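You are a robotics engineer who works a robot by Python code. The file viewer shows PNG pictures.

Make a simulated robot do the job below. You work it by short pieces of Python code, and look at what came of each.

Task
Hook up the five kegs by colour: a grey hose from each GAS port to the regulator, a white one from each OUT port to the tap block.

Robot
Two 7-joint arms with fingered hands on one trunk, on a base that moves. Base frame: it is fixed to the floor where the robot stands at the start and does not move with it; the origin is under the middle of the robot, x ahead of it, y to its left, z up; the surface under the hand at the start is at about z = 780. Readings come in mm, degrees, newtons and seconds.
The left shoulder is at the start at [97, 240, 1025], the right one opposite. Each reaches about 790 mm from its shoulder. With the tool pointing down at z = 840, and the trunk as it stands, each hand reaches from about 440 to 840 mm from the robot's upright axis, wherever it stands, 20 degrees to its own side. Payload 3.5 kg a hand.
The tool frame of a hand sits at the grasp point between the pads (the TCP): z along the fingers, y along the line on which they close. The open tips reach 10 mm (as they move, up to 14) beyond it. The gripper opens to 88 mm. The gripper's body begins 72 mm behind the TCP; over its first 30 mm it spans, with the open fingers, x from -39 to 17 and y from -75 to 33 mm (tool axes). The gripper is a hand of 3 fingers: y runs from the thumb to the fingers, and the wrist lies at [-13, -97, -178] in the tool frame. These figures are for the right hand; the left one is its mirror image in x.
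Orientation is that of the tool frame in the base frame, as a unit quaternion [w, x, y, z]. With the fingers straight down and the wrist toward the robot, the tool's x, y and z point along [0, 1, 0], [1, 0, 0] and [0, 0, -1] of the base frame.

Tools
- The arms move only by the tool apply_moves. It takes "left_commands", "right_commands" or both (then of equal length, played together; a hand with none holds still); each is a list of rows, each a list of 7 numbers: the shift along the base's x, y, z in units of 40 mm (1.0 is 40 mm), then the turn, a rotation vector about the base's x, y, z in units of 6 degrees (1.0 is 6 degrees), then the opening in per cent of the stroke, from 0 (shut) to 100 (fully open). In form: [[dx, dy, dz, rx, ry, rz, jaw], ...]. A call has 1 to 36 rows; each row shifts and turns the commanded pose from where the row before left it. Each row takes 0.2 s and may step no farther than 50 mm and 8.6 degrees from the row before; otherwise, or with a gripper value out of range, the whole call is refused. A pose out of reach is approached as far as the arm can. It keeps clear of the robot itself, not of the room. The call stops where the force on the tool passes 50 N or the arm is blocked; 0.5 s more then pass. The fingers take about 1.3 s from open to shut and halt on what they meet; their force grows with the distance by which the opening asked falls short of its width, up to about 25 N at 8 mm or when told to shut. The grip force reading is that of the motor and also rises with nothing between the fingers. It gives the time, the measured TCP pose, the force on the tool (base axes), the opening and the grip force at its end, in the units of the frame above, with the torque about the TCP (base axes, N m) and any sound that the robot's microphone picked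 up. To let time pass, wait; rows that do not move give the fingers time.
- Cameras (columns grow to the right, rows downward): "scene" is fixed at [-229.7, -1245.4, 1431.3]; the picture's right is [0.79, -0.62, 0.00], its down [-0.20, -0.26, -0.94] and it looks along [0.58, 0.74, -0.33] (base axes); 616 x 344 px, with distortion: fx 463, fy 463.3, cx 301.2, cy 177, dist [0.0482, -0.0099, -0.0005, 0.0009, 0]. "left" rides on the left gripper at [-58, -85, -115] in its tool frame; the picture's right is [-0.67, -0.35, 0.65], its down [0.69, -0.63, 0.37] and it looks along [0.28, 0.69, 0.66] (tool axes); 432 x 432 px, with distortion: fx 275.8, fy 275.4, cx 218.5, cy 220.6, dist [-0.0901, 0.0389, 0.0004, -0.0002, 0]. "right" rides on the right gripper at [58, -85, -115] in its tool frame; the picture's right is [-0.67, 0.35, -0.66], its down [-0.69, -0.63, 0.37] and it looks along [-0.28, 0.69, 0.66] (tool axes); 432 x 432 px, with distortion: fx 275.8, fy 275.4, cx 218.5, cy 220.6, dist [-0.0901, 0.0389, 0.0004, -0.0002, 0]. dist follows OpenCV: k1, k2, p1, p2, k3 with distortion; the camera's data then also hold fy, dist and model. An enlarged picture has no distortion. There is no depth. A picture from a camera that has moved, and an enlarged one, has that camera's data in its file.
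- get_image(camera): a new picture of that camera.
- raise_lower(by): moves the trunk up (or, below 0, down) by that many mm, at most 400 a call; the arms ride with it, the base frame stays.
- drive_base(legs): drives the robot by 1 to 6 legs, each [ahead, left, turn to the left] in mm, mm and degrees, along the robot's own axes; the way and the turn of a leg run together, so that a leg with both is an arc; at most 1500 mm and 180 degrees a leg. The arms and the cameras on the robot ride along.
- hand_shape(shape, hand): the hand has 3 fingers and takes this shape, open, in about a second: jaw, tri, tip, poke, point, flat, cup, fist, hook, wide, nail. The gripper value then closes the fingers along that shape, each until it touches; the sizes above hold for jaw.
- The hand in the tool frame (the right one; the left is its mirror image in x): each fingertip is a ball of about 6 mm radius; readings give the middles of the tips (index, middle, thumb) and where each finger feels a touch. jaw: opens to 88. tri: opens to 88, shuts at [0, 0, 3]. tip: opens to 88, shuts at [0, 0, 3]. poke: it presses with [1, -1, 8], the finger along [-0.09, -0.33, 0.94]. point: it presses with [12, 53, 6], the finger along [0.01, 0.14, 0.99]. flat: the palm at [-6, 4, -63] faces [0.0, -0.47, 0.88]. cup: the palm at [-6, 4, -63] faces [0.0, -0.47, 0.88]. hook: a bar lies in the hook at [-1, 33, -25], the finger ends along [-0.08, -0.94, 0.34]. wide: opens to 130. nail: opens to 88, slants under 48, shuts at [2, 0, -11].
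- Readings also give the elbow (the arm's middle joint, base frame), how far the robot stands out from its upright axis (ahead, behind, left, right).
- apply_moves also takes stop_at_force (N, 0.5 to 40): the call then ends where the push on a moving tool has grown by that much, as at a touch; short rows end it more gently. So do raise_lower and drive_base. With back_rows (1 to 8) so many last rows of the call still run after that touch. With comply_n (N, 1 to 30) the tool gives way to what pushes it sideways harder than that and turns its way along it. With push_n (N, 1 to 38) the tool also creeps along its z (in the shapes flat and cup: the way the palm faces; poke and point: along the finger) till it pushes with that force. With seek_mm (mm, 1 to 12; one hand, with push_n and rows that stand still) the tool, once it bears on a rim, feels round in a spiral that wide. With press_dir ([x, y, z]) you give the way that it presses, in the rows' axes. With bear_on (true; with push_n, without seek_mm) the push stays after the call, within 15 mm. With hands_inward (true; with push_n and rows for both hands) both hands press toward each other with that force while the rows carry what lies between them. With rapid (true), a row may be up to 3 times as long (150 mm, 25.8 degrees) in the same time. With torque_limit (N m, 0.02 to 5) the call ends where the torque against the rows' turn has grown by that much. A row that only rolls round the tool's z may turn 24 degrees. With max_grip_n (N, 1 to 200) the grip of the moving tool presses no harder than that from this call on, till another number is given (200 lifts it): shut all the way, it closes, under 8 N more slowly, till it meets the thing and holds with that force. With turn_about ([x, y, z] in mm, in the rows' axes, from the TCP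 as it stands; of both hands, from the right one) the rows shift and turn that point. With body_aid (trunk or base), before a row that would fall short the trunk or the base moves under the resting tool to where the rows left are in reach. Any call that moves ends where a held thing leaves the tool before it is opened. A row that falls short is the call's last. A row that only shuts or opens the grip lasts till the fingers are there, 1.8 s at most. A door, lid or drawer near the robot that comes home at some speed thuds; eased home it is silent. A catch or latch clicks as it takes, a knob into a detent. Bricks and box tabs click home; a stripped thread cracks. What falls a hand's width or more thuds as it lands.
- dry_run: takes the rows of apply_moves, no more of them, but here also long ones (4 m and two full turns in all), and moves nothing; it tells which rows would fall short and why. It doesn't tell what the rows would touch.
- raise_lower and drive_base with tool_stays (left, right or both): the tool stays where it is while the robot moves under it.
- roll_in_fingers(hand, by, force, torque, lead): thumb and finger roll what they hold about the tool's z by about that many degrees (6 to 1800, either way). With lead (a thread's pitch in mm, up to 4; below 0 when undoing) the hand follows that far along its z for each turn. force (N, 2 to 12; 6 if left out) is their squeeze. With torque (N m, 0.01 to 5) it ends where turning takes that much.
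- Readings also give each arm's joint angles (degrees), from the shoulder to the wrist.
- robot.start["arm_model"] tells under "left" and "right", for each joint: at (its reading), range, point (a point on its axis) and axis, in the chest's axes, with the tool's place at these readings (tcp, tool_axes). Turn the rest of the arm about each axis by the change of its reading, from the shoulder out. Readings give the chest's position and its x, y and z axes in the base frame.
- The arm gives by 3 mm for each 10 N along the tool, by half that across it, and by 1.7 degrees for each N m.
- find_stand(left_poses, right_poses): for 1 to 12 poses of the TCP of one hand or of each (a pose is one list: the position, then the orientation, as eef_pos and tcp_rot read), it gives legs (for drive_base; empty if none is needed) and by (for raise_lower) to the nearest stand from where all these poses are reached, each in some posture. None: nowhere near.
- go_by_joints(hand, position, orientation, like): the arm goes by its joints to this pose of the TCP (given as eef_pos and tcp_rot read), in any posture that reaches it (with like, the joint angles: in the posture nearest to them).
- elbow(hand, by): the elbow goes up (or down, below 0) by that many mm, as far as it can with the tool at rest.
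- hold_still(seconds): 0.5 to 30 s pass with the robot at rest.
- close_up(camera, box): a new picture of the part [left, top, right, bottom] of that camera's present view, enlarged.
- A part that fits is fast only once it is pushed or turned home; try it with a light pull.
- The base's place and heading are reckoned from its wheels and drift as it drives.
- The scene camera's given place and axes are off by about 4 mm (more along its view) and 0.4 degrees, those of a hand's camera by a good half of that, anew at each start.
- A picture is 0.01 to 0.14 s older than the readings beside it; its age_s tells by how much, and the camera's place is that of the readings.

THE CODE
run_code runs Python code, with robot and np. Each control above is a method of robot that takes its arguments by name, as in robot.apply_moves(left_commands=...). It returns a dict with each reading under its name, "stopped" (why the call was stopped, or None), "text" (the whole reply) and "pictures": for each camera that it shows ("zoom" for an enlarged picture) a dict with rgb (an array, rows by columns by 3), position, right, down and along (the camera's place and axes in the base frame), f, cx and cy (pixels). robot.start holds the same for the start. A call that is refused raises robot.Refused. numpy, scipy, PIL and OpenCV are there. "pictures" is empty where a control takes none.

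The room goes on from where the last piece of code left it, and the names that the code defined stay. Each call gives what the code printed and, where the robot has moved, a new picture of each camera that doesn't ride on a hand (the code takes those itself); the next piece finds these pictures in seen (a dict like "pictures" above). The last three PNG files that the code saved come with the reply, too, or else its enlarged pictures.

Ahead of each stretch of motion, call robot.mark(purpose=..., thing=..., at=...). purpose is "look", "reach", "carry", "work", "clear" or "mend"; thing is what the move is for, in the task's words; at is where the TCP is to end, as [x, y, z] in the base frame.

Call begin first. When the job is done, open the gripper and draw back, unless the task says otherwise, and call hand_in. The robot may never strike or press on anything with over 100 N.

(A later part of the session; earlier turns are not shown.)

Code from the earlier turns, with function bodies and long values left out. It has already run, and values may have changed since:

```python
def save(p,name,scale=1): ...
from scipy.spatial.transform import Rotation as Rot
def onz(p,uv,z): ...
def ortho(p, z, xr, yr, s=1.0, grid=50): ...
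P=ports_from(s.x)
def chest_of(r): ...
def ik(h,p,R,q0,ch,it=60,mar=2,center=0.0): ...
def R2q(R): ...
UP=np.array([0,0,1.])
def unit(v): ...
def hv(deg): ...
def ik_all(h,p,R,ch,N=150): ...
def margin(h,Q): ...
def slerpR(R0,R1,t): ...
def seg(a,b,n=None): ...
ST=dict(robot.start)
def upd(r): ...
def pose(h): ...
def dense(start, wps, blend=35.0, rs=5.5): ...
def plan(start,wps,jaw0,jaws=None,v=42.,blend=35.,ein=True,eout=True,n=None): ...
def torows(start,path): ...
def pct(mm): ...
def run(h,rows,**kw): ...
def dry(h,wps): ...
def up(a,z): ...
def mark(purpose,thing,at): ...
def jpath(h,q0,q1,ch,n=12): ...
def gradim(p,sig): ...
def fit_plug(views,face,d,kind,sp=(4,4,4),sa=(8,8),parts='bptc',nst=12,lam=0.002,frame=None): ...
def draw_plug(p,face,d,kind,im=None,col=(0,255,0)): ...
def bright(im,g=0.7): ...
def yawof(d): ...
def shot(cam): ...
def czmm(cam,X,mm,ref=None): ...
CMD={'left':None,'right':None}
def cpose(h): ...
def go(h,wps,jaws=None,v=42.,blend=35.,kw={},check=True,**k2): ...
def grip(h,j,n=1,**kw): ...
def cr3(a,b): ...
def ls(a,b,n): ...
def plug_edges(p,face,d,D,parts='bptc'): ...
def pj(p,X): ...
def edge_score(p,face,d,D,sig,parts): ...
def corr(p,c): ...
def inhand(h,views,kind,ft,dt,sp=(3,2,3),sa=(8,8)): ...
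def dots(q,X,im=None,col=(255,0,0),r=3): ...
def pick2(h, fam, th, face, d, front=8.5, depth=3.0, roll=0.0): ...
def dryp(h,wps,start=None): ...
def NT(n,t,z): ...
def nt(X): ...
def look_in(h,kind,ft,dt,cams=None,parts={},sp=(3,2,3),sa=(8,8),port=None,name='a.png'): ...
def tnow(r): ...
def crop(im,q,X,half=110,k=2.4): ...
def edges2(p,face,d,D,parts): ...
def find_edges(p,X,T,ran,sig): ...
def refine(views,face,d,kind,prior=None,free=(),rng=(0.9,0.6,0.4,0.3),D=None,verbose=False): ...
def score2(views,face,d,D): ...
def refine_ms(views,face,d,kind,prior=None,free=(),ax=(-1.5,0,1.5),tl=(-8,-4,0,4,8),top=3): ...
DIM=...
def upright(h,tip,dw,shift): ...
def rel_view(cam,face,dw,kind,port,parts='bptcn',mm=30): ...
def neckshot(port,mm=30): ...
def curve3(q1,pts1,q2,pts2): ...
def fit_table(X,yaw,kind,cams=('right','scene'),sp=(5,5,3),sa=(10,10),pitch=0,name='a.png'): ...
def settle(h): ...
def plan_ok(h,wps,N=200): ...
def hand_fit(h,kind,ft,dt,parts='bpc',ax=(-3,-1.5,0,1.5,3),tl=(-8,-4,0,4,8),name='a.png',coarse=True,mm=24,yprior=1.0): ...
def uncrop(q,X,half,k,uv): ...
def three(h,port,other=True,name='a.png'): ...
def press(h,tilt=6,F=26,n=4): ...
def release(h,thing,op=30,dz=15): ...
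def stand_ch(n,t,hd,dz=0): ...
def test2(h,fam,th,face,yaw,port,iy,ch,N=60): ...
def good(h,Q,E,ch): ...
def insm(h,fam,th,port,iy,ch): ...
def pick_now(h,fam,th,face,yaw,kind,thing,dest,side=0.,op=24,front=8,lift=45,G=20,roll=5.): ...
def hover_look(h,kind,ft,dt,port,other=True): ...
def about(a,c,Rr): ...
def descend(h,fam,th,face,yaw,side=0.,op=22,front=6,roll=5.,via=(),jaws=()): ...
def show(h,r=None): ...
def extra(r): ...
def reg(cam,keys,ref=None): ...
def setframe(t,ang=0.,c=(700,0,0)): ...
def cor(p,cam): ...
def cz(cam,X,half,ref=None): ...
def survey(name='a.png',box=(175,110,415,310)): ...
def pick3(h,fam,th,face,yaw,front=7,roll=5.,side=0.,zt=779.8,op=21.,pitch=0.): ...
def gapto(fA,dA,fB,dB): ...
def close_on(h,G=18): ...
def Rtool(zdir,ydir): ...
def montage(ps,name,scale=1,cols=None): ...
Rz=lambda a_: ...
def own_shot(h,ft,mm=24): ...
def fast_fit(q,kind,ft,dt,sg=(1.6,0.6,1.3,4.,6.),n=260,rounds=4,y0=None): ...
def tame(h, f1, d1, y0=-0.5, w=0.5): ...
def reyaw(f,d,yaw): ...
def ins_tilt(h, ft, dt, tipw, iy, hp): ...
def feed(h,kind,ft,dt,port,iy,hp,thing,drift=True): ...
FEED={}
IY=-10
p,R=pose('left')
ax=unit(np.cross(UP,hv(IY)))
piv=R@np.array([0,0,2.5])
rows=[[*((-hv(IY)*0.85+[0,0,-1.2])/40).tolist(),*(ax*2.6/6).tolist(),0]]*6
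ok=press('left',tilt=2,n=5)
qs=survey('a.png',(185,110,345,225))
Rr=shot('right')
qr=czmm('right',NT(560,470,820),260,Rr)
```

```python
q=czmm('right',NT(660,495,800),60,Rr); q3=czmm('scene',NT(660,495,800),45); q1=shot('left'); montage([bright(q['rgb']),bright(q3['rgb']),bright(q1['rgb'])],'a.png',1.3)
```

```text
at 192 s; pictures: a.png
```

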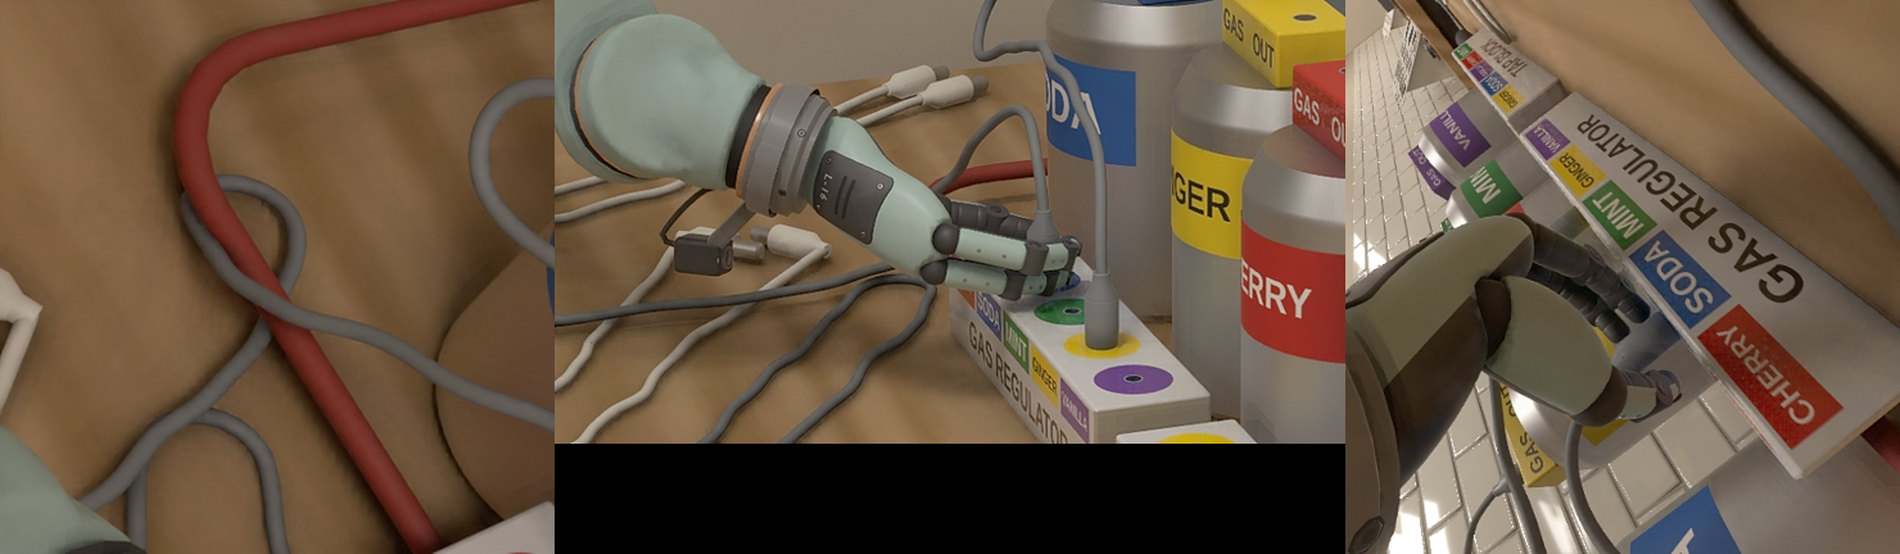

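```python
X=onz(qs,np.array([232,375])/1.6,788); X2=onz(qs,np.array([262,385])/1.6,788); print(nt(X),nt(X2),yawof(X-X2))
fB,dB,ims=fit_table(X,yawof(X-X2),'G',('right','scene'),sp=(8,8,1),sa=(15,3))
ch=chest_of(ST)
for h in ('left','right'):
    for fam in 'BA':
        print(h,fam,[round(test2(h,fam,2,fB,yawof(dB),'Gsoda',-18.6+dy,ch,N=80)[0]) for dy in (-40,-20,0,20,35)])
```

```text
[413.6 485.7 788. ] [432.9 454.4 788. ] 103.0925031241335
plug [547.5 320.  788.7] nt [416.8 477.9 788.7] yaw 98.3 pitch 0.6 sc 0.28
left B [-50, 23, 30, 30, 16]
left A [9, 9, 9, 1, -50]
right B [-50, 30, 30, 30, 30]
right A [-50, -50, -50, -50, -50]
at 192 s; pictures: a.png
```

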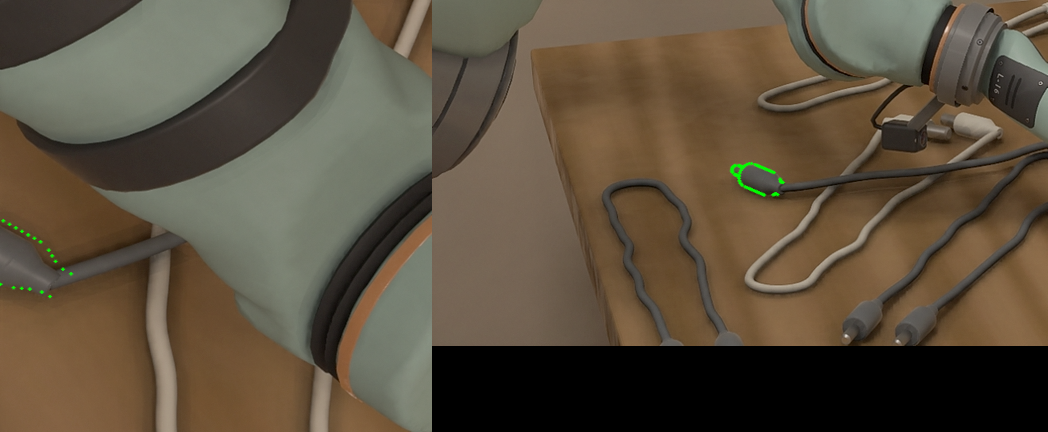

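```python
TH=2; a,FT,DT=pick3('left','B',TH,fB,100,roll=2)
for dy in (-10,10):
    v,path=test2('left','B',TH,fB,100,'Gsoda',-18.6+dy,ch,N=150); print(v); print(path[::3].round())
s=pose('left'); back=-unit(np.r_[s[1][:2,2],0]); w1=(s[0]+back*50+[0,0,25],s[1])
for nm,ys in (('cw',(-130,-195)),('ccw',(-60,20))):
    wps=[w1]+[up(pick3('left','B',TH,NT(520-40*i,400+40*i,788),y,roll=2)[0],120) for i,y in enumerate(ys)]+[up(a,50),a]
    print(nm); path=plan_ok('left',wps,N=200); dryp('left',wps)
```

```text
30.0
[[ 100.   49.  -90.   78.  -90.  121.   16.  463.  499. 1039.]
 [ 106.   54.  -83.   76.  -85.  120.   17.  454.  512. 1074.]
 [  97.   53.  -59.   68.  -79.   93.   25.  453.  521. 1043.]
 [  89.   41.  -39.   59.  -73.   60.   24.  466.  481.  993.]
 [  84.   30.  -30.   50.  -70.   52.   10.  468.  441.  953.]]
30.0
[[  94.   49.  -79.   78. -101.  129.   15.  459.  505. 1013.]
 [  99.   53.  -71.   79.  -98.  127.   20.  454.  517. 1046.]
 [  89.   51.  -46.   78. -101.  103.   37.  449.  527. 1012.]
 [  81.   42.  -28.   80. -112.   75.   53.  451.  503.  960.]
 [  79.   25.  -18.   71. -126.   40.   63.  460.  427.  921.]]
cw
chain -8 None
v 42 31 left hand would fall short: row 27, 28, 29, 30 (row 27: joint 5 at its end (1 is at the shoulder); short by 11.0 mm and 7.0 degrees; another posture of the arm reaches the last pose; with body_aid the robot looks for a place from which the rows are in reach)
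left fingertips at the last pose, as now bent (base frame): [[529.0, 309.0, 789.0], [531.0, 294.0, 788.0], [568.0, 311.0, 788.0]]
ccw
chain -20 None
v 51 35 left hand would fall short: row 24, 25, 26, 27, 28, 29, 30, 31, 32, 33, 34, 35 (row 24: joint 5, 7 at its end (1 is at the shoulder); short by 3.0 mm and 6.0 degrees; another posture of the arm reaches the last pose; with body_aid the robot looks for a place from which the rows are in reach)
left fingertips at the last pose, as now bent (base frame): [[530.0, 308.0, 789.0], [532.0, 294.0, 788.0],
at 192 s; pictures: scene
```

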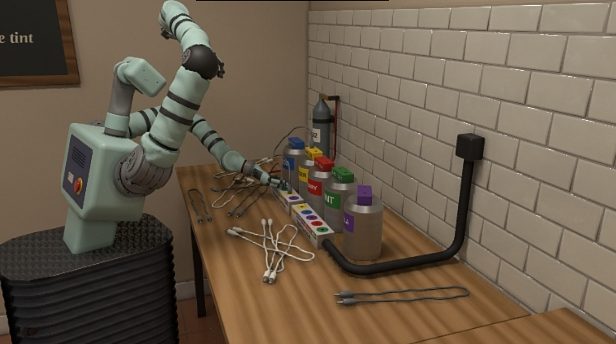

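```python
def jplan(h,frm,tgt,like,q0=None,N=300,verbose=True):
    ch=chest_of(ST); Q,E=ik_all(h,*tgt,ch,N); g=good(h,Q,E,ch)&(margin(h,Q)>12); Q=Q[g]; q1=Q[np.argmin(np.linalg.norm(Q-like,axis=1))]
    q0=np.array(ST[h+'_joint angles'] if q0 is None else q0)
    if frm is not None: q0=ik(h,*frm,q0,ch)[0]
    jp=jpath(h,q0,q1,ch,10)
    if verbose:
        print('q1',q1.round())
        for r_ in jp: print('  tcp',nt(r_[:3]).round(),'wrist',nt(r_[3:6]).round(),'elbow',nt(r_[6:9]).round(),'cam',nt(r_[9:]).round())
    return q1
w1=(s[0]+back*75+[0,0,45],s[1]); tgt=up(a,70)
q1=jplan('left',w1,tgt,np.array([106,54,-83,76,-85,120,17]))
```

```text
q1 [108.  54. -89.  83. -89. 125.  18.]
  tcp [581. 303. 891.] wrist [404. 370. 965.] elbow [ 294.  575. 1134.] cam [444. 373. 878.]
  tcp [575. 279. 883.] wrist [419. 376. 971.] elbow [ 292.  580. 1128.] cam [452. 373. 882.]
  tcp [563. 265. 875.] wrist [434. 383. 978.] elbow [ 291.  586. 1123.] cam [459. 379. 886.]
  tcp [548. 262. 866.] wrist [448. 392. 985.] elbow [ 289.  591. 1117.] cam [466. 390. 892.]
  tcp [531. 270. 855.] wrist [461. 402. 992.] elbow [ 287.  596. 1112.] cam [472. 406. 898.]
  tcp [514. 290. 844.] wrist [ 474.  415. 1000.] elbow [ 284.  602. 1107.] cam [477. 427. 905.]
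  tcp [496. 320. 836.] wrist [ 486.  429. 1007.] elbow [ 281.  607. 1102.] cam [481. 452. 915.]
  tcp [479. 356. 832.] wrist [ 497.  444. 1014.] elbow [ 279.  612. 1097.] cam [483. 479. 927.]
  tcp [461. 396. 835.] wrist [ 506.  461. 1021.] elbow [ 275.  617. 1092.] cam [483. 506. 941.]
  tcp [442. 434. 844.] wrist [ 515.  480. 1028.] elbow [ 272.  622. 1087.] cam [480. 533. 957.]
  tcp [422. 467. 861.] wrist [ 521.  500. 1034.] elbow [ 269.  627. 1082.] cam [474. 557. 975.]
at 192 s; pictures: none, as the robot has not moved
```

```python
def gj(h,tgt,q1):
    r=upd(robot.go_by_joints(hand=h,position=[float(x) for x in tgt[0]],orientation=R2q(tgt[1]),like=[float(x) for x in q1])); show(h); extra(r); CMD[h]=None; return r
w1=(s[0]+back*80+[0,0,60],s[1]); tgt=up(a,70)
mark('reach','grey hose for the soda keg, second plug',a[0])
r=go('left',[(s[0]+back*35+[0,0,12],s[1]),w1],jaws=[pct(26),pct(23)],blend=15)
gj('left',tgt,q1)
fB,dB,ims=fit_table(fB,100,'G',('left','scene'),sp=(4,4,1.5),sa=(8,3))
```

```text
t 193.5  l p [642.9, 101.9, 905.0] F [-0.6, 0.1, -0.8] w 24.2 gf 0.0 q [125, 45, -114, 116, 4, -46, 53] ez 1150
   err [ 0.8 -0.9 -0.5] ang 0.00 rows 4
t 197.4  l p [548.6, 308.1, 860.3] F [0.3, 0.6, -0.5] w 24.3 gf 0.0 q [108, 54, -89, 84, -88, 124, 19] ez 1084
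plug [547.1 320.7 788.8] nt [416.3 478.5 788.8] yaw 98.9 pitch -0.3 sc 0.45
at 197 s; pictures: scene, a.png
```

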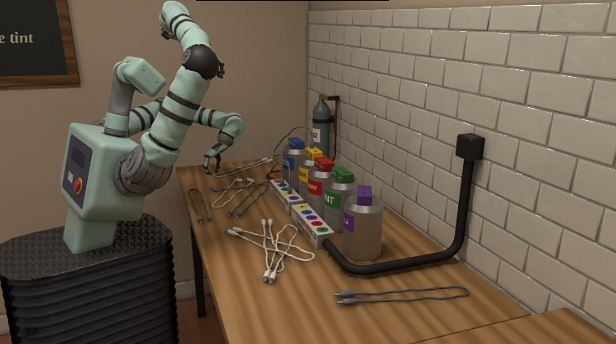

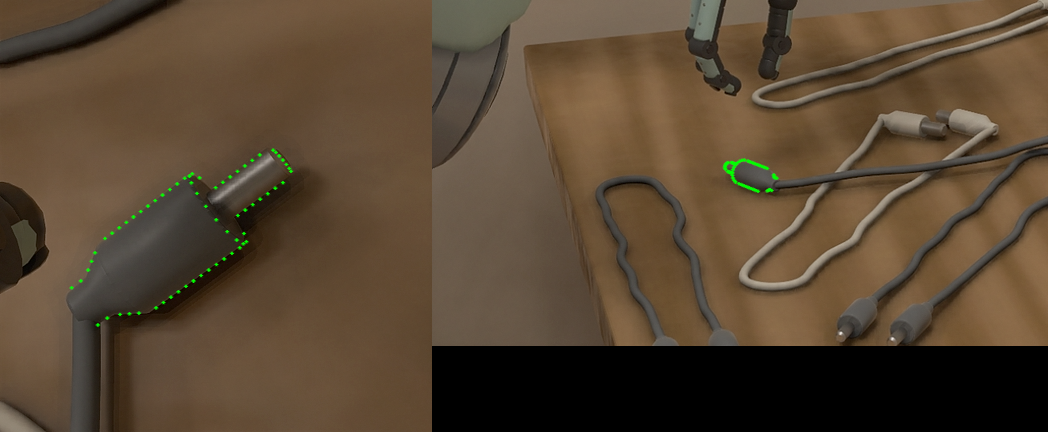

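```python
def grab(h,kind,th,f,d,side=0.,op=23,front=6.5,roll=2,yaw=None,**k):
    y=yawof(d) if yaw is None else yaw; f=f if yaw is None else reyaw(f,d,yaw)
    ft,dt,dz=descend(h,'B',th,f,y,side=side,op=op,front=front,roll=roll,**k)
    if dz>1.6: print('not down'); return None
    r=grip(h,0,max_grip_n=6,push_n=2.5,press_dir=[0,0,-1]); CMD[h]=None
    q=own_shot(h,ft); f1,d1,im,sc,inl=fast_fit(q,kind,ft,dt); FEED['im']=im; montage([im],'a.png',1)
    z0=f1[2]-d1[2]*f1[0]/d1[0]; y0=f1[1]-d1[1]*f1[0]/d1[0]
    okk=(z0-(y0-0.5)*0.7<4.3) and 9.8<abs(f1[0])<14.6 and abs(d1[2])<0.14 and inl>0.55 and ST[h+'_grip_width']>8.5
    print('grip ok' if okk else 'GRIP DOUBTFUL'); return tame(h,f1,d1),d1,okk
TH=3; FT,DT,okk=grab('left','G',TH,fB-0.6*dB,dB)
if okk:
    IY=-12; port=P['Gsoda']+[-0.4,-1.2,-0.8]; b,tau=ins_tilt('left',FT,DT,port+[0,0,12],IY,0); s=pose('left')
    mark('carry','grey hose for the soda keg, second plug',port+[0,0,12])
    r=go('left',[(s[0]+NT(-10,0,40),s[1]),(s[0]+NT(-25,45,150),slerpR(s[1],b[1],0.3))],v=28,kw=dict(max_grip_n=17))
    q=own_shot('left',FT); qr=czmm('right',NT(600,480,820),200); qs=czmm('scene',NT(560,480,860),150)
    f1,d1,im,sc,inl=fast_fit(q,'G',FT,DT); montage([im,bright(qr['rgb']),bright(qs['rgb'])],'b.png',1.2)
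```

```text
t 198.8  l p [546.6, 308.5, 791.6] F [0.4, 1.0, 1.0] w 24.3 gf 0.1 q [102, 51, -90, 83, -90, 117, 20] ez 1051
   err [-1.8 -0.  -0.8] ang 0.30 rows 5
t 199.7  l p [549.9, 309.1, 790.8] F [0.6, 0.2, 0.8] w 24.4 gf 0.1 q [102, 50, -90, 82, -90, 117, 20] ez 1046
   | left_touch: [-, -, [-3.0, -21.3, 10.4]]
   above nominal -0.1 xy [1.5 0.6]
t 200.8  l p [549.7, 309.2, 791.1] F [0.5, -1.3, 2.0] w 10.4 gf 6.3 q [102, 50, -90, 82, -90, 117, 20] ez 1046
   | left_touch: [[-5.2, 4.8, 3.8], [9.1, 5.5, 3.7], [-2.0, -14.4, 6.0]]
inhand [-12.2   0.3   5.1] yaw 1.2 pitch 3.8 z0 4.3 y0 0.0 sc 0.216 [0.66]
GRIP DOUBTFUL
at 201 s; pictures: scene, a.png
```

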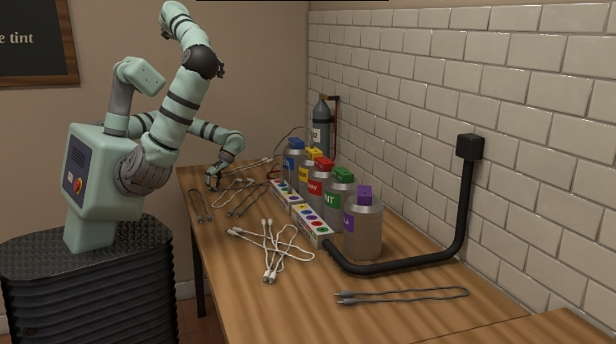

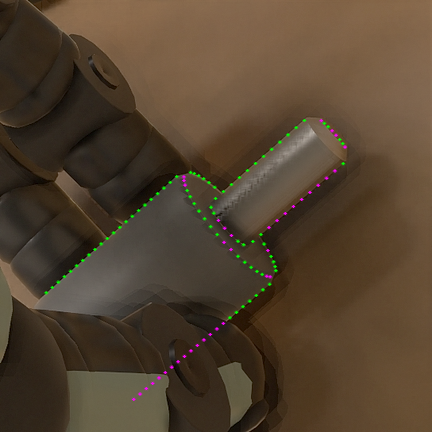

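```python
IY=-12; port=P['Gsoda']+[-0.4,-1.2,-0.8]; b,tau=ins_tilt('left',FT,DT,port+[0,0,12],IY,0); s=pose('left')
mark('carry','grey hose for the soda keg, second plug',port+[0,0,12])
print(np.degrees(Rot.from_matrix(b[1]@s[1].T).as_rotvec()))
r=go('left',[(s[0]+NT(-10,0,40),s[1]),(s[0]+NT(-15,45,150),slerpR(s[1],b[1],0.35))],v=30,kw=dict(max_grip_n=16))
q=own_shot('left',FT); qr=czmm('right',NT(600,480,820),200); qs=czmm('scene',NT(560,480,860),150)
f1,d1,im,sc,inl=fast_fit(q,'G',FT,DT); montage([im,bright(qr['rgb']),bright(qs['rgb'])],'b.png',1.2)
```

```text
[-66.1 -66.3  54.3]
t 203.8  l p [549.7, 356.9, 939.4] F [1.2, -0.3, -0.8] w 8.6 gf 16.1 q [98, 84, -67, 107, -74, 93, 36] ez 1097
   | left_touch: [[-4.0, 4.8, 2.9], [10.0, 5.9, 3.2], [-0.6, -8.5, 2.8]]
   err [-0.1  0.3 -1.7] ang 0.13 rows 10
inhand [-9.8 -1.9  3.8] yaw -0.1 pitch 6.3 z0 2.7 y0 -1.8 sc 0.209 [0.7]
at 204 s; pictures: scene, b.png
```

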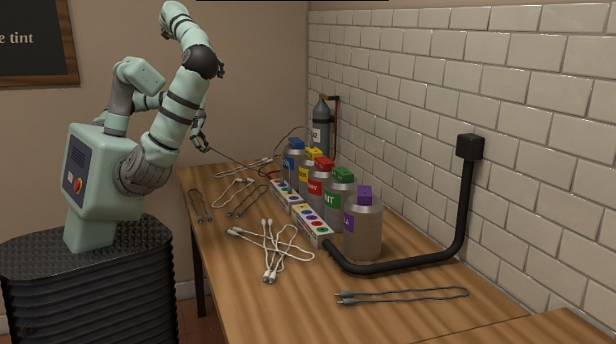

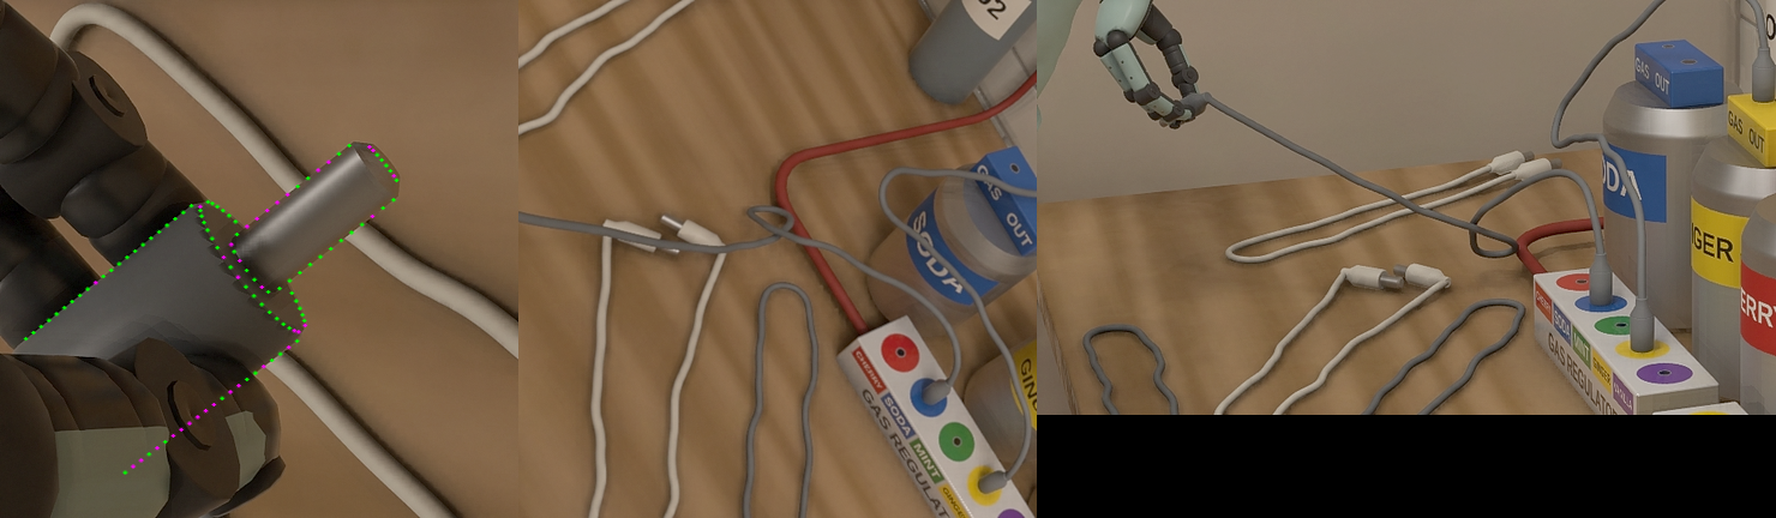

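```python
FT,DT=tame('left',f1,d1),d1; b,tau=ins_tilt('left',FT,DT,port+[0,0,12],IY,0); s=cpose('left')
r=go('left',[(NT(580,530,1015),slerpR(s[1],b[1],0.7)),(b[0]+NT(-40,22,12),slerpR(s[1],b[1],0.97)),b],v=38)
if not r['stopped']:
    dep=feed('left','G',FT,DT,port,IY,0,'grey hose plug into the soda keg GAS port')
    if dep is not None and dep>7: ok=press('left'); print('snap',ok)
q1,q3,q2=three('left',P['Gsoda']); montage([FEED['im'],bright(czmm('scene',NT(680,440,930),130)['rgb'])],'b.png',1.2)
```

```text
t 207.6  l p [844.9, 176.0, 1008.0] F [-1.1, -0.1, 0.3] w 7.3 gf 15.9 q [95, 45, -63, 70, -74, 13, 66] ez 1020
   | left_touch: [[-2.6, 6.4, 2.8], [8.9, 6.6, 2.4], [3.4, -8.3, 1.8]]
   err [ 1.6  0.6 -3.2] ang 0.27 rows 14
inhand [-8.6  1.8  5.4] yaw -2.5 pitch 2.7 z0 5.0 y0 2.2 sc 0.211 [0.67]
t 208.9  l p [842.5, 178.0, 1004.5] F [0.3, -0.4, 1.5] w 7.3 gf 16.1 q [90, 44, -58, 71, -73, 10, 62] ez 1002
   | left_touch: [[-2.9, 6.7, 3.8], [9.2, 7.3, 3.4], [2.2, -7.6, 2.0]]
   err [-1.8  0.7  2.7] ang 0.33 rows 3
t 210.7 stopped in row 5 (left hand): the force on the tool changed by as much as was asked; the commanded pose now lies on the row's line, as far along as the tool got l p [844.5, 175.0, 991.7] F [-0.5, 0.6, -0.9] w 7.2 gf 15.9 q [88, 42, -56, 70, -73, 10, 58] ez 987
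   | left_touch: [[-3.2, 6.6, 2.8], [9.5, 7.0, 2.9], [1.6, -7.9, 1.5]]
   tau 0.0 depth 7.1
t 212.4  l p [844.0, 174.3, 986.1] F [5.2, -2.5, 26.0] w 4.1 gf 25.2 q [91, 42, -60, 68, -72, 12, 63] ez 1002
   | left_touch: [[-3.6, 6.2, 3.3], [10.3, 6.8, 3.9], [4.8, -7.8, 1.2]]
[[-3.1, 7.2, 3.5], [9.4, 7.9, 3.3], [4.9, -11.6, 2.2]]
snap False
at 212 s; pictures: scene, a.png, b.png
```

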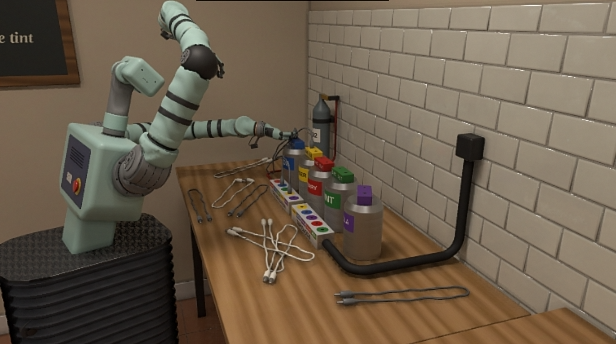

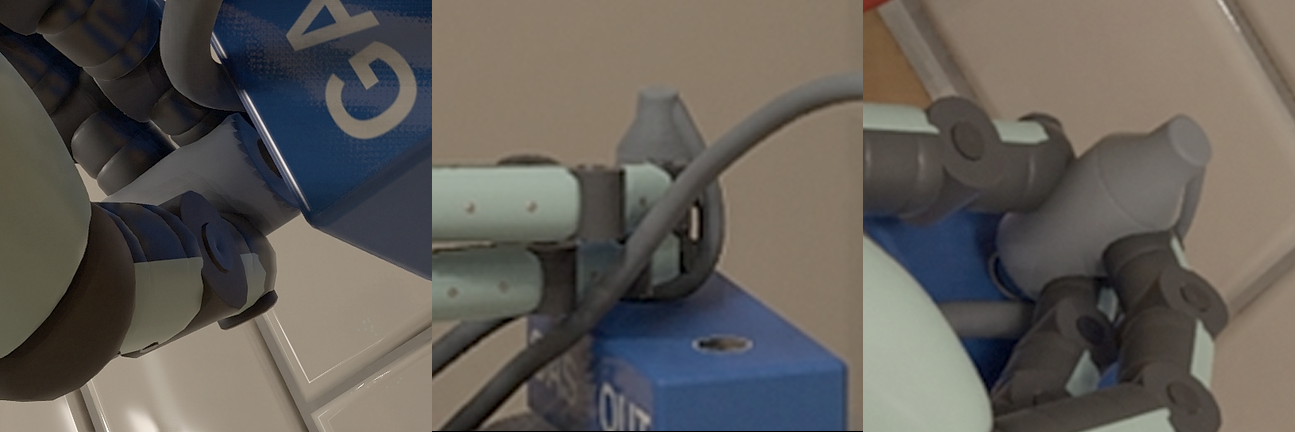

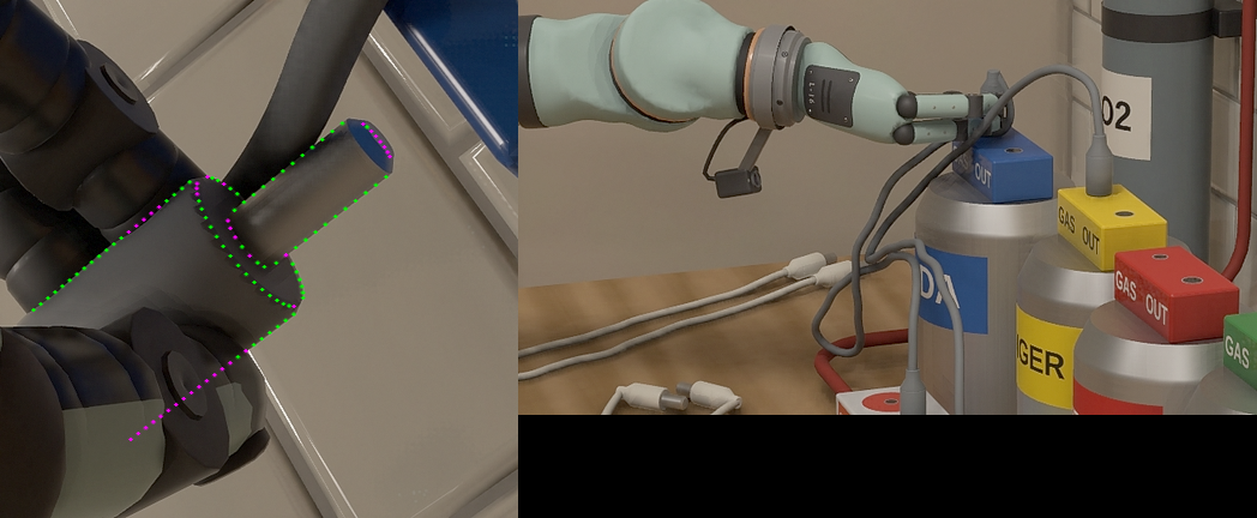

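```python
mark('mend','grey hose plug in the soda keg GAS port, grip higher',pose('left')[0]+[0,0,10])
release('left','grey plug in the soda GAS port',op=21,dz=15)
p,R=pose('left'); tg=(np.r_[(p+R[:,2]*1.5)[:2],996.5],R); r=go('left',[tg],n=2)
mark('work','grey hose plug into the soda keg GAS port',tg[0]+[0,0,-8])
r=grip('left',0,max_grip_n=25); print(ST['left_fingertips'])
q1,q3,q2=three('left',P['Gsoda'])
```

```text
t 213.5  l p [842.8, 178.4, 991.6] F [-0.2, 4.0, 2.6] w 24.2 gf 0.1 q [94, 44, -63, 70, -73, 12, 68] ez 1012
t 214.5  l p [844.2, 177.6, 993.0] F [-2.6, 3.1, -1.7] w 19.3 gf 0.1 q [94, 44, -63, 69, -73, 12, 68] ez 1013
   err [-0.1 -0.5 -3.5] ang 0.20 rows 2
t 215.8  l p [846.2, 175.2, 993.7] F [-1.1, -0.4, 0.6] w 6.2 gf 25.5 q [94, 44, -63, 69, -73, 12, 68] ez 1019
   | left_touch: [[-5.3, 7.3, 3.8], [10.2, 7.9, 2.6], [-0.5, -8.0, 2.4]]
[[-5.3, 9.1, 4.1], [10.0, 10.0, 3.0], [0.0, -11.4, 2.2]]
at 216 s; pictures: scene, a.png
```

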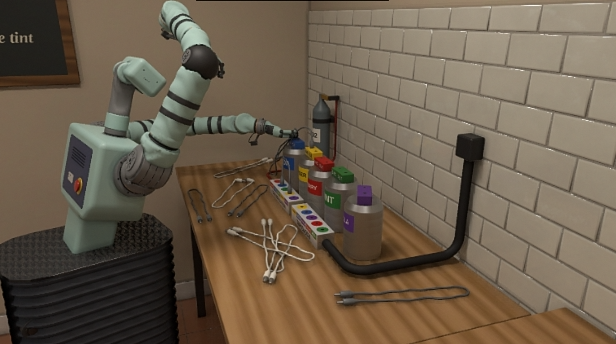

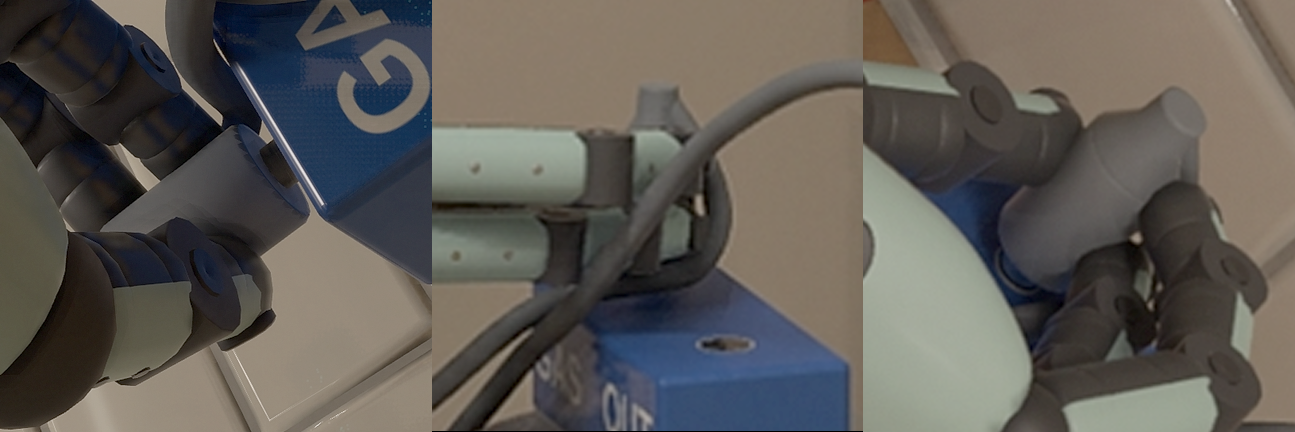

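```python
r=run('left',[[0,0,0,0,0,0,pct(21)]]); CMD['left']=None
p,R=pose('left'); ax=unit(np.cross(UP,R[:,2])); tg=(np.r_[p[:2],1001.0],Rot.from_rotvec(ax*np.radians(4)).as_matrix()@R); r=go('left',[tg],n=3)
r=grip('left',0,max_grip_n=25); print(ST['left_fingertips'])
ok=press('left',tilt=3,n=5); print('snap',ok)
q1,q3,q2=three('left',P['Gsoda'])
```

```text
t 217.2  l p [845.2, 176.2, 994.0] F [-0.9, 1.4, 1.8] w 23.9 gf 0.0 q [94, 44, -63, 69, -73, 12, 67] ez 1019
t 218.3  l p [844.7, 174.9, 1001.2] F [-1.2, 0.6, -0.2] w 20.9 gf 0.1 q [98, 45, -66, 68, -73, 16, 71] ez 1034
   err [-0.5 -1.3  0.2] ang 0.36 rows 3
t 219.5  l p [844.6, 174.3, 1001.4] F [-1.4, -2.7, 0.4] w 8.8 gf 8.4 q [98, 45, -66, 68, -73, 16, 71] ez 1034
   | left_touch: [-, [8.0, 2.5, 5.7], [0.3, -9.5, 3.2]]
[[-4.9, 10.3, 3.9], [10.0, 6.6, 5.2], [0.1, -15.8, 2.9]]
t 221.4  l p [841.3, 174.3, 989.8] F [-2.1, -3.1, 24.1] w 3.2 gf 24.7 q [97, 44, -65, 66, -72, 18, 69] ez 1026
   | left_touch: [[-4.9, 4.1, 5.2], [12.5, 4.2, 3.5], [5.4, -10.0, 2.2]]
   | heard: snap
[[-5.3, 6.8, 3.1], [13.1, 8.3, 4.8], [6.3, -13.9, 2.0]]
snap True
at 221 s; pictures: scene, a.png
```

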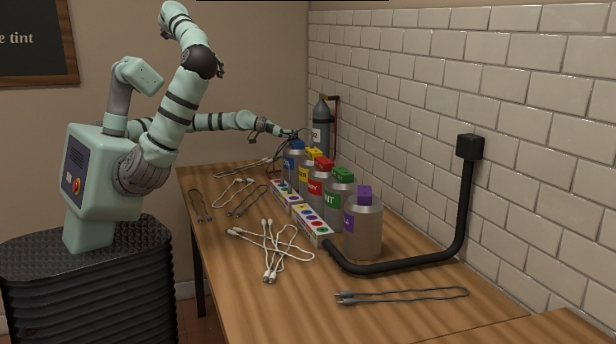

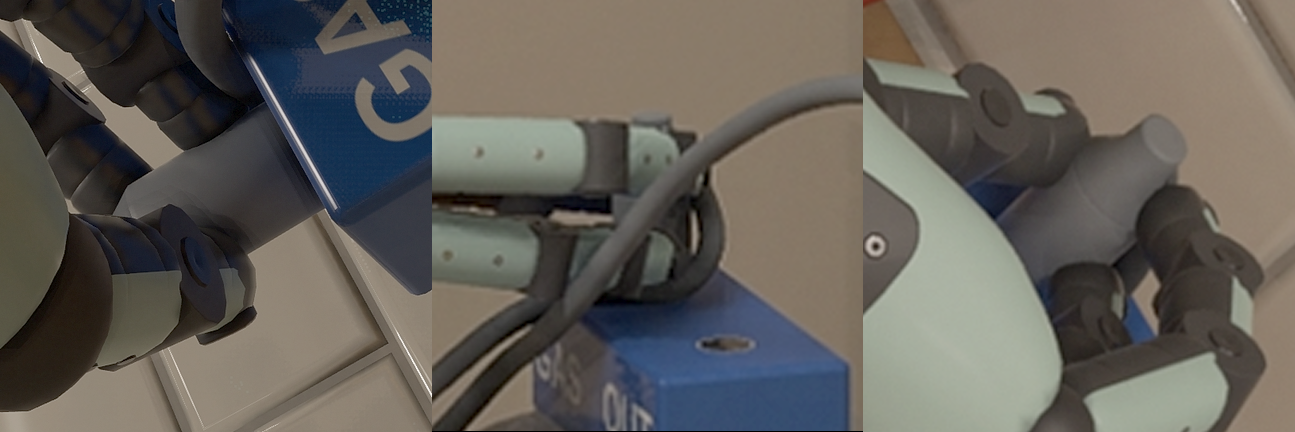

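```python
release('left','grey plug in the soda GAS port',op=27,dz=16)
s=pose('left'); back=-unit(np.r_[s[1][:2,2],0]); mark('clear','grey plug in the soda GAS port',s[0]+back*110+[0,0,30])
r=go('left',[(s[0]+back*35+[0,0,5],s[1]),(s[0]+back*110+[0,0,30],s[1])],v=30,blend=15)
qs=survey('a.png',(185,110,345,225)); Rr=shot('right'); qr=czmm('right',NT(640,470,850),250,Rr); save({'rgb':bright(qr['rgb'],0.85)},'b.png',1.5)
```

```text
t 222.4  l p [846.1, 175.5, 995.5] F [0.0, 0.7, 1.7] w 31.8 gf 0.0 q [99, 44, -67, 66, -72, 19, 72] ez 1037
t 224.8  l p [739.3, 199.4, 1022.2] F [-0.2, 0.8, 0.8] w 28.0 gf 0.1 q [134, 62, -118, 101, -51, -15, 99] ez 1188
   err [ 0.7  0.6 -3.3] ang 0.34 rows 6
at 225 s; pictures: scene, a.png, b.png
```

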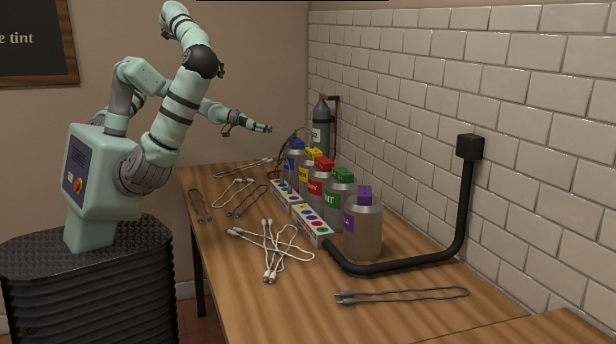

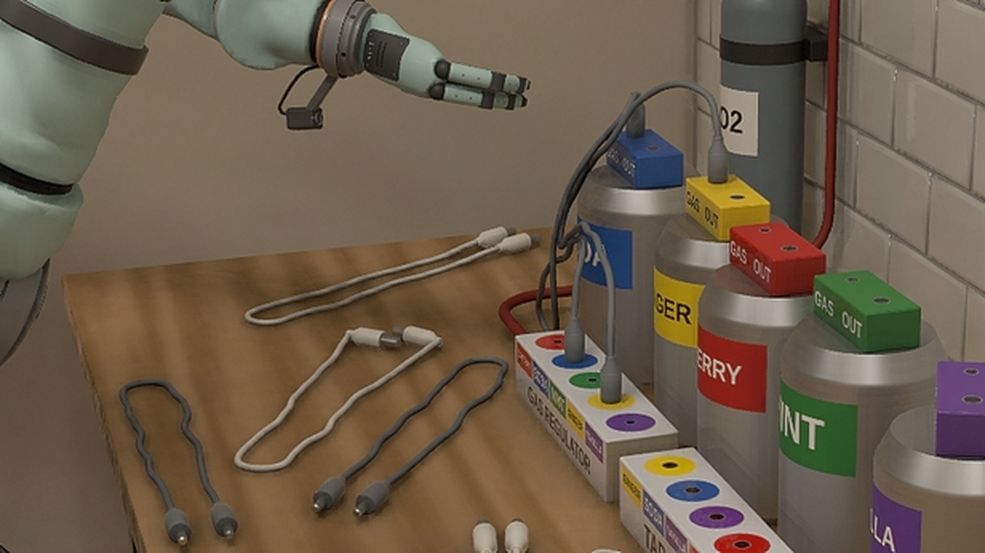

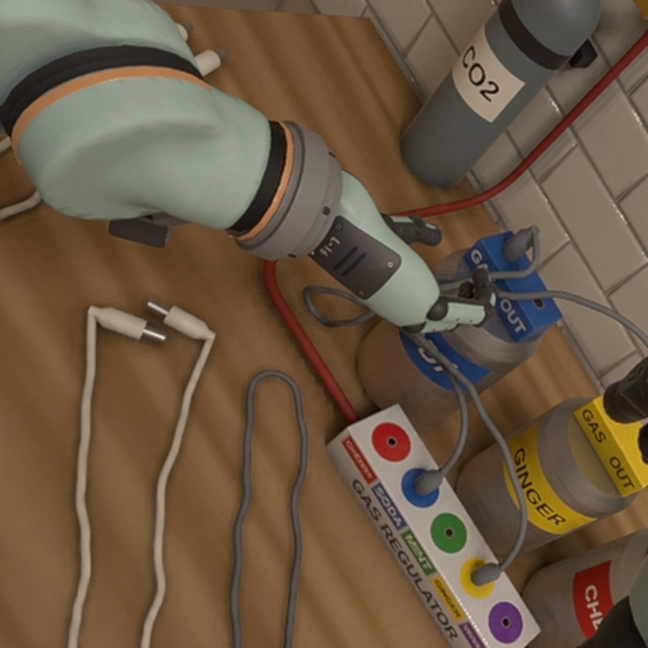

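```python
DIM['W']=dict(R=8.0,r=4.75,pin=15.6,L=23.5,T=30.5,N=35.5,rn=4.3,ch=0.8)
def seed(q,uvf,uvn,k): X=onz(q,np.array(uvf)/k,788); X2=onz(q,np.array(uvn)/k,788); return X,yawof(X-X2)
X,y=seed(qr,(168,313),(210,334),1.5); fR,dR,i1=fit_table(X,y,'W',('right','scene'),sp=(4,4,1),sa=(8,2),name=None)
X,y=seed(qr,(143,330),(92,311),1.5); fL,dL,i2=fit_table(X,y,'W',('right','scene'),sp=(4,4,1),sa=(8,2),name=None)
z=czmm('right',fR,70); montage([i1[0],i2[0],ortho(z,786,(640,760),(290,410),3.6,20)],'a.png',1)
ch=chest_of(ST)
for nm,f,d in (('R',fR,dR),('L',fL,dL)):
    for port,th in (('Oginger',3),('Tginger',3)):
        print(nm,port,[round(test2('left','B',th,f,yawof(d),port,-18.6+dy,ch,N=80)[0]) for dy in (-30,-15,0,15,30)])
```

```text
plug [711.5 324.1 788.7] nt [570.9 534.1 788.7] yaw 105.3 pitch -1.8 sc 0.48
plug [686.5 324.5 788.8] nt [547.2 526.5 788.8] yaw -63.6 pitch 0.7 sc 0.48
R Oginger [-50, -50, -50, -50, -50]
R Tginger [-50, -50, -50, -50, -50]
L Oginger [-50, 30, 30, 30, 30]
L Tginger [29, 30, 29, 21, 10]
at 225 s; pictures: a.png
```

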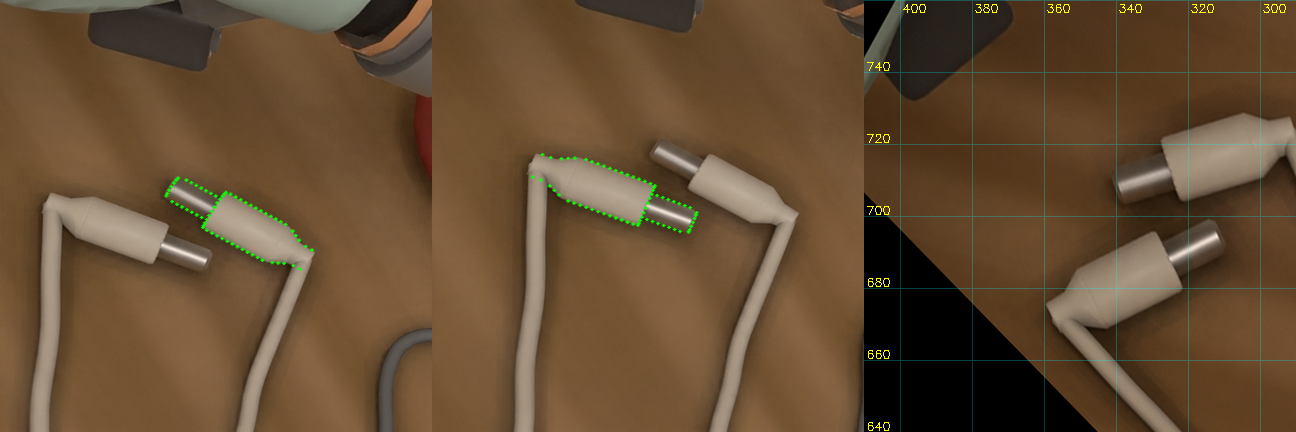

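```python
TH=3; a,FT,DT=pick3('left','B',TH,fL,yawof(dL),side=-8,op=24,roll=2,front=6.5); IY=-3
b,tau=ins_tilt('left',FT,DT,P['Oginger']+[0,0,12],IY,0); print(np.degrees(Rot.from_matrix(b[1]@a[1].T).as_rotvec()))
apex=NT(400,300,783)
for t_,z_ in ((0,0),(0.15,25),(0.3,45),(0.45,65),(0.6,85),(0.8,120),(1,200)):
    R_=slerpR(a[1],b[1],t_); u=unit(apex-(a[0]+[0,0,z_])-[0,0,z_*0.5]); print(t_,(R_.T@u).round(2).tolist(),'cam dz',round(z_+11+(R_@[-61,-93,-123])[2]-18))
s=pose('left'); CMD['left']=None
w1=(NT(570,520,930),slerpR(s[1],a[1],0.7)); wps=[w1,up(a,50)]
plan_ok('left',wps+[a,up(a,40),(NT(545,480,880),slerpR(a[1],b[1],0.6)),(NT(610,300,1030),slerpR(a[1],b[1],0.95)),b])
mark('reach','white hose for the ginger keg, first plug',a[0])
r=go('left',wps,jaws=[pct(25),pct(24)])
fL,dL,ims=fit_table(fL,yawof(dL),'W',('left','scene'),sp=(3,3,1.5),sa=(5,2))
```

```text
[ 88.  -55.6 -88.9]
0 [-0.25, -0.97, 0.01] cam dz 116
0.15 [-0.48, -0.87, -0.1] cam dz 107
0.3 [-0.66, -0.71, -0.25] cam dz 88
0.45 [-0.79, -0.48, -0.38] cam dz 70
0.6 [-0.85, -0.21, -0.49] cam dz 57
0.8 [-0.83, 0.16, -0.53] cam dz 64
1 [-0.78, 0.46, -0.43] cam dz 139
chain 20.0438169257783 [ 133.   15. -122.   62.   -1.  -32.   73.  450.  290. 1145.]
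t 229.8  l p [673.1, 329.7, 842.3] F [0.7, 0.2, -0.2] w 24.9 gf 0.1 q [132, 55, -125, 106, 86, -68, 134] ez 1181
   err [-1.6 -2.   1.4] ang 0.32 rows 20
plug [689.9 323.8 788. ] nt [550.6 527.  788. ] yaw -63.1 pitch -0.0 sc 0.49
at 230 s; pictures: scene, a.png
```

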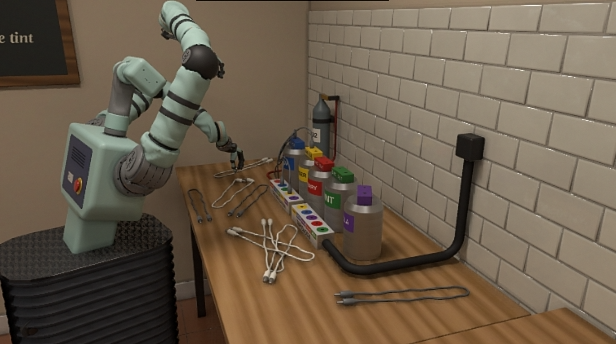

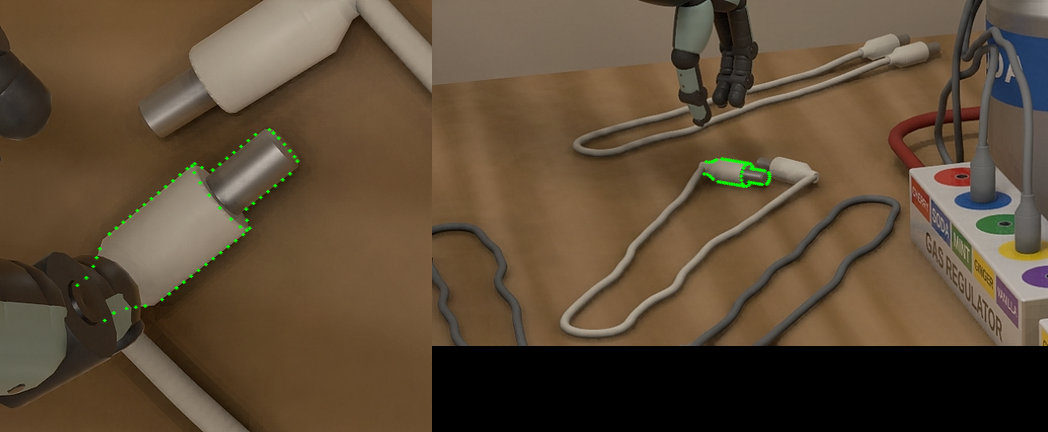

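```python
res=grab('left','W',TH,fL-0.5*dL,dL,side=-7,op=24)
```

```text
t 231.1  l p [678.4, 333.5, 791.2] F [0.5, 0.1, -0.5] w 24.9 gf 0.0 q [125, 52, -125, 104, 79, -66, 138] ez 1150
   err [-0.3  1.7 -1.2] ang 0.43 rows 4
t 231.9  l p [677.5, 331.7, 790.6] F [-0.7, 0.2, 3.7] w 24.9 gf 0.0 q [125, 52, -124, 103, 79, -66, 138] ez 1146
   | left_touch: [-, -, [-3.0, -21.4, 9.4]]
   above nominal -0.3 xy [-1.2 -0.1]
t 232.6  l p [677.9, 331.4, 790.9] F [0.9, 0.2, 4.5] w 13.8 gf 0.1 q [125, 52, -124, 103, 79, -66, 138] ez 1146
   | left_touch: [-, [12.2, 10.4, 8.5], [-1.7, -14.8, 7.7]]
inhand [-7.5 -0.4  4.1] yaw -7.0 pitch 4.6 z0 3.5 y0 0.5 sc 0.201 [0.66]
GRIP DOUBTFUL
at 233 s; pictures: scene, a.png
```

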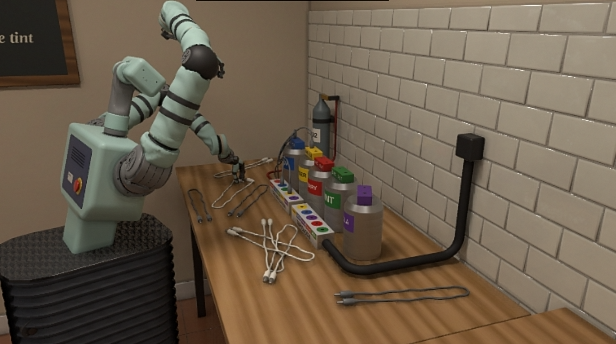

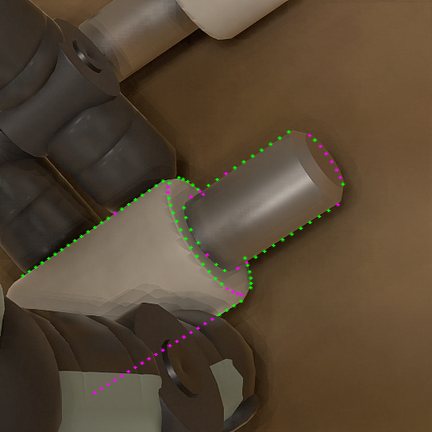

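```python
f1,d1,_=res; p,R=pose('left'); fL=p+R@f1; dL=R@d1
def recentre(h,kind,th,f,d,op=20,front=6.5,roll=2):
    a,ft,dt=pick3(h,'B',th,f,yawof(d),op=op,front=front,roll=roll); CMD[h]=None; s=pose(h)
    r=run(h,torows(s,[(s[0]*0.7+a[0]*0.3+[0,0,3],slerpR(s[1],a[1],0.3),pct(op)),(a[0]+[0,0,2],a[1],pct(op)),(a[0]+[0,0,1],a[1],pct(op))]))
    p,R=pose(h); e=(a[0]-p)*0.7; e[2]=-1
    r=run(h,[[*(e/40).tolist(),0,0,0,pct(op)],[0,0,0,0,0,0,pct(op)]],push_n=2.5,press_dir=[0,0,-1]); print('   above nominal %.1f'%(pose(h)[0][2]-a[0][2]))
    return shut_check(h,kind,ft,dt)
def shut_check(h,kind,ft,dt):
    r=grip(h,0,max_grip_n=6,push_n=2.0,press_dir=[0,0,-1]); CMD[h]=None
    if ST[h+'_grip_force']<4.5: r=grip(h,0)
    q=own_shot(h,ft); f1,d1,im,sc,inl=fast_fit(q,kind,ft,dt,sg=(2.2,0.6,1.3,4.,4.)); FEED['im']=im; montage([im],'a.png',1)
    z0=f1[2]-d1[2]*f1[0]/d1[0]; y0=f1[1]-d1[1]*f1[0]/d1[0]
    okk=(z0-(y0-0.0)*0.7<4.7) and 10<abs(f1[0])<14.6 and abs(d1[2])<0.14 and inl>0.55 and ST[h+'_grip_width']>8.5
    print('grip ok' if okk else 'GRIP DOUBTFUL'); return tame(h,f1,d1),d1,okk
def grab(h,kind,th,f,d,side=0.,op=23,front=6.5,roll=2,yaw=None,**k):
    y=yawof(d) if yaw is None else yaw; f=f if yaw is None else reyaw(f,d,yaw)
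    ft,dt,dz=descend(h,'B',th,f,y,side=side,op=op,front=front,roll=roll,**k)
    if dz>1.6: print('not down'); return None
    return shut_check(h,kind,ft,dt)
FT,DT,okk=recentre('left','W',TH,fL,dL,front=7)
```

```text
t 233.5  l p [678.5, 336.0, 790.6] F [-0.1, -1.2, 1.8] w 20.0 gf 0.0 q [124, 55, -124, 105, 73, -62, 132] ez 1144
   | left_touch: [-, -, [-2.6, -19.6, 9.6]]
t 234.1  l p [678.2, 335.5, 790.5] F [-0.9, 0.0, 4.4] w 20.0 gf 0.0 q [124, 55, -124, 105, 73, -62, 132] ez 1143
   | left_touch: [-, -, [-3.5, -19.6, 10.5]]
   above nominal -0.3
t 235.3  l p [676.6, 336.3, 790.6] F [-0.2, -0.3, 0.3] w 9.1 gf 6.2 q [124, 55, -124, 106, 73, -62, 132] ez 1146
   | left_touch: [[-4.9, 6.8, 3.4], [8.5, 6.8, 2.5], [-1.5, -8.5, 3.7]]
inhand [-12.8   1.8   5.1] yaw 0.7 pitch 4.0 z0 4.2 y0 1.7 sc 0.223 [0.69]
grip ok
at 235 s; pictures: scene, a.png
```

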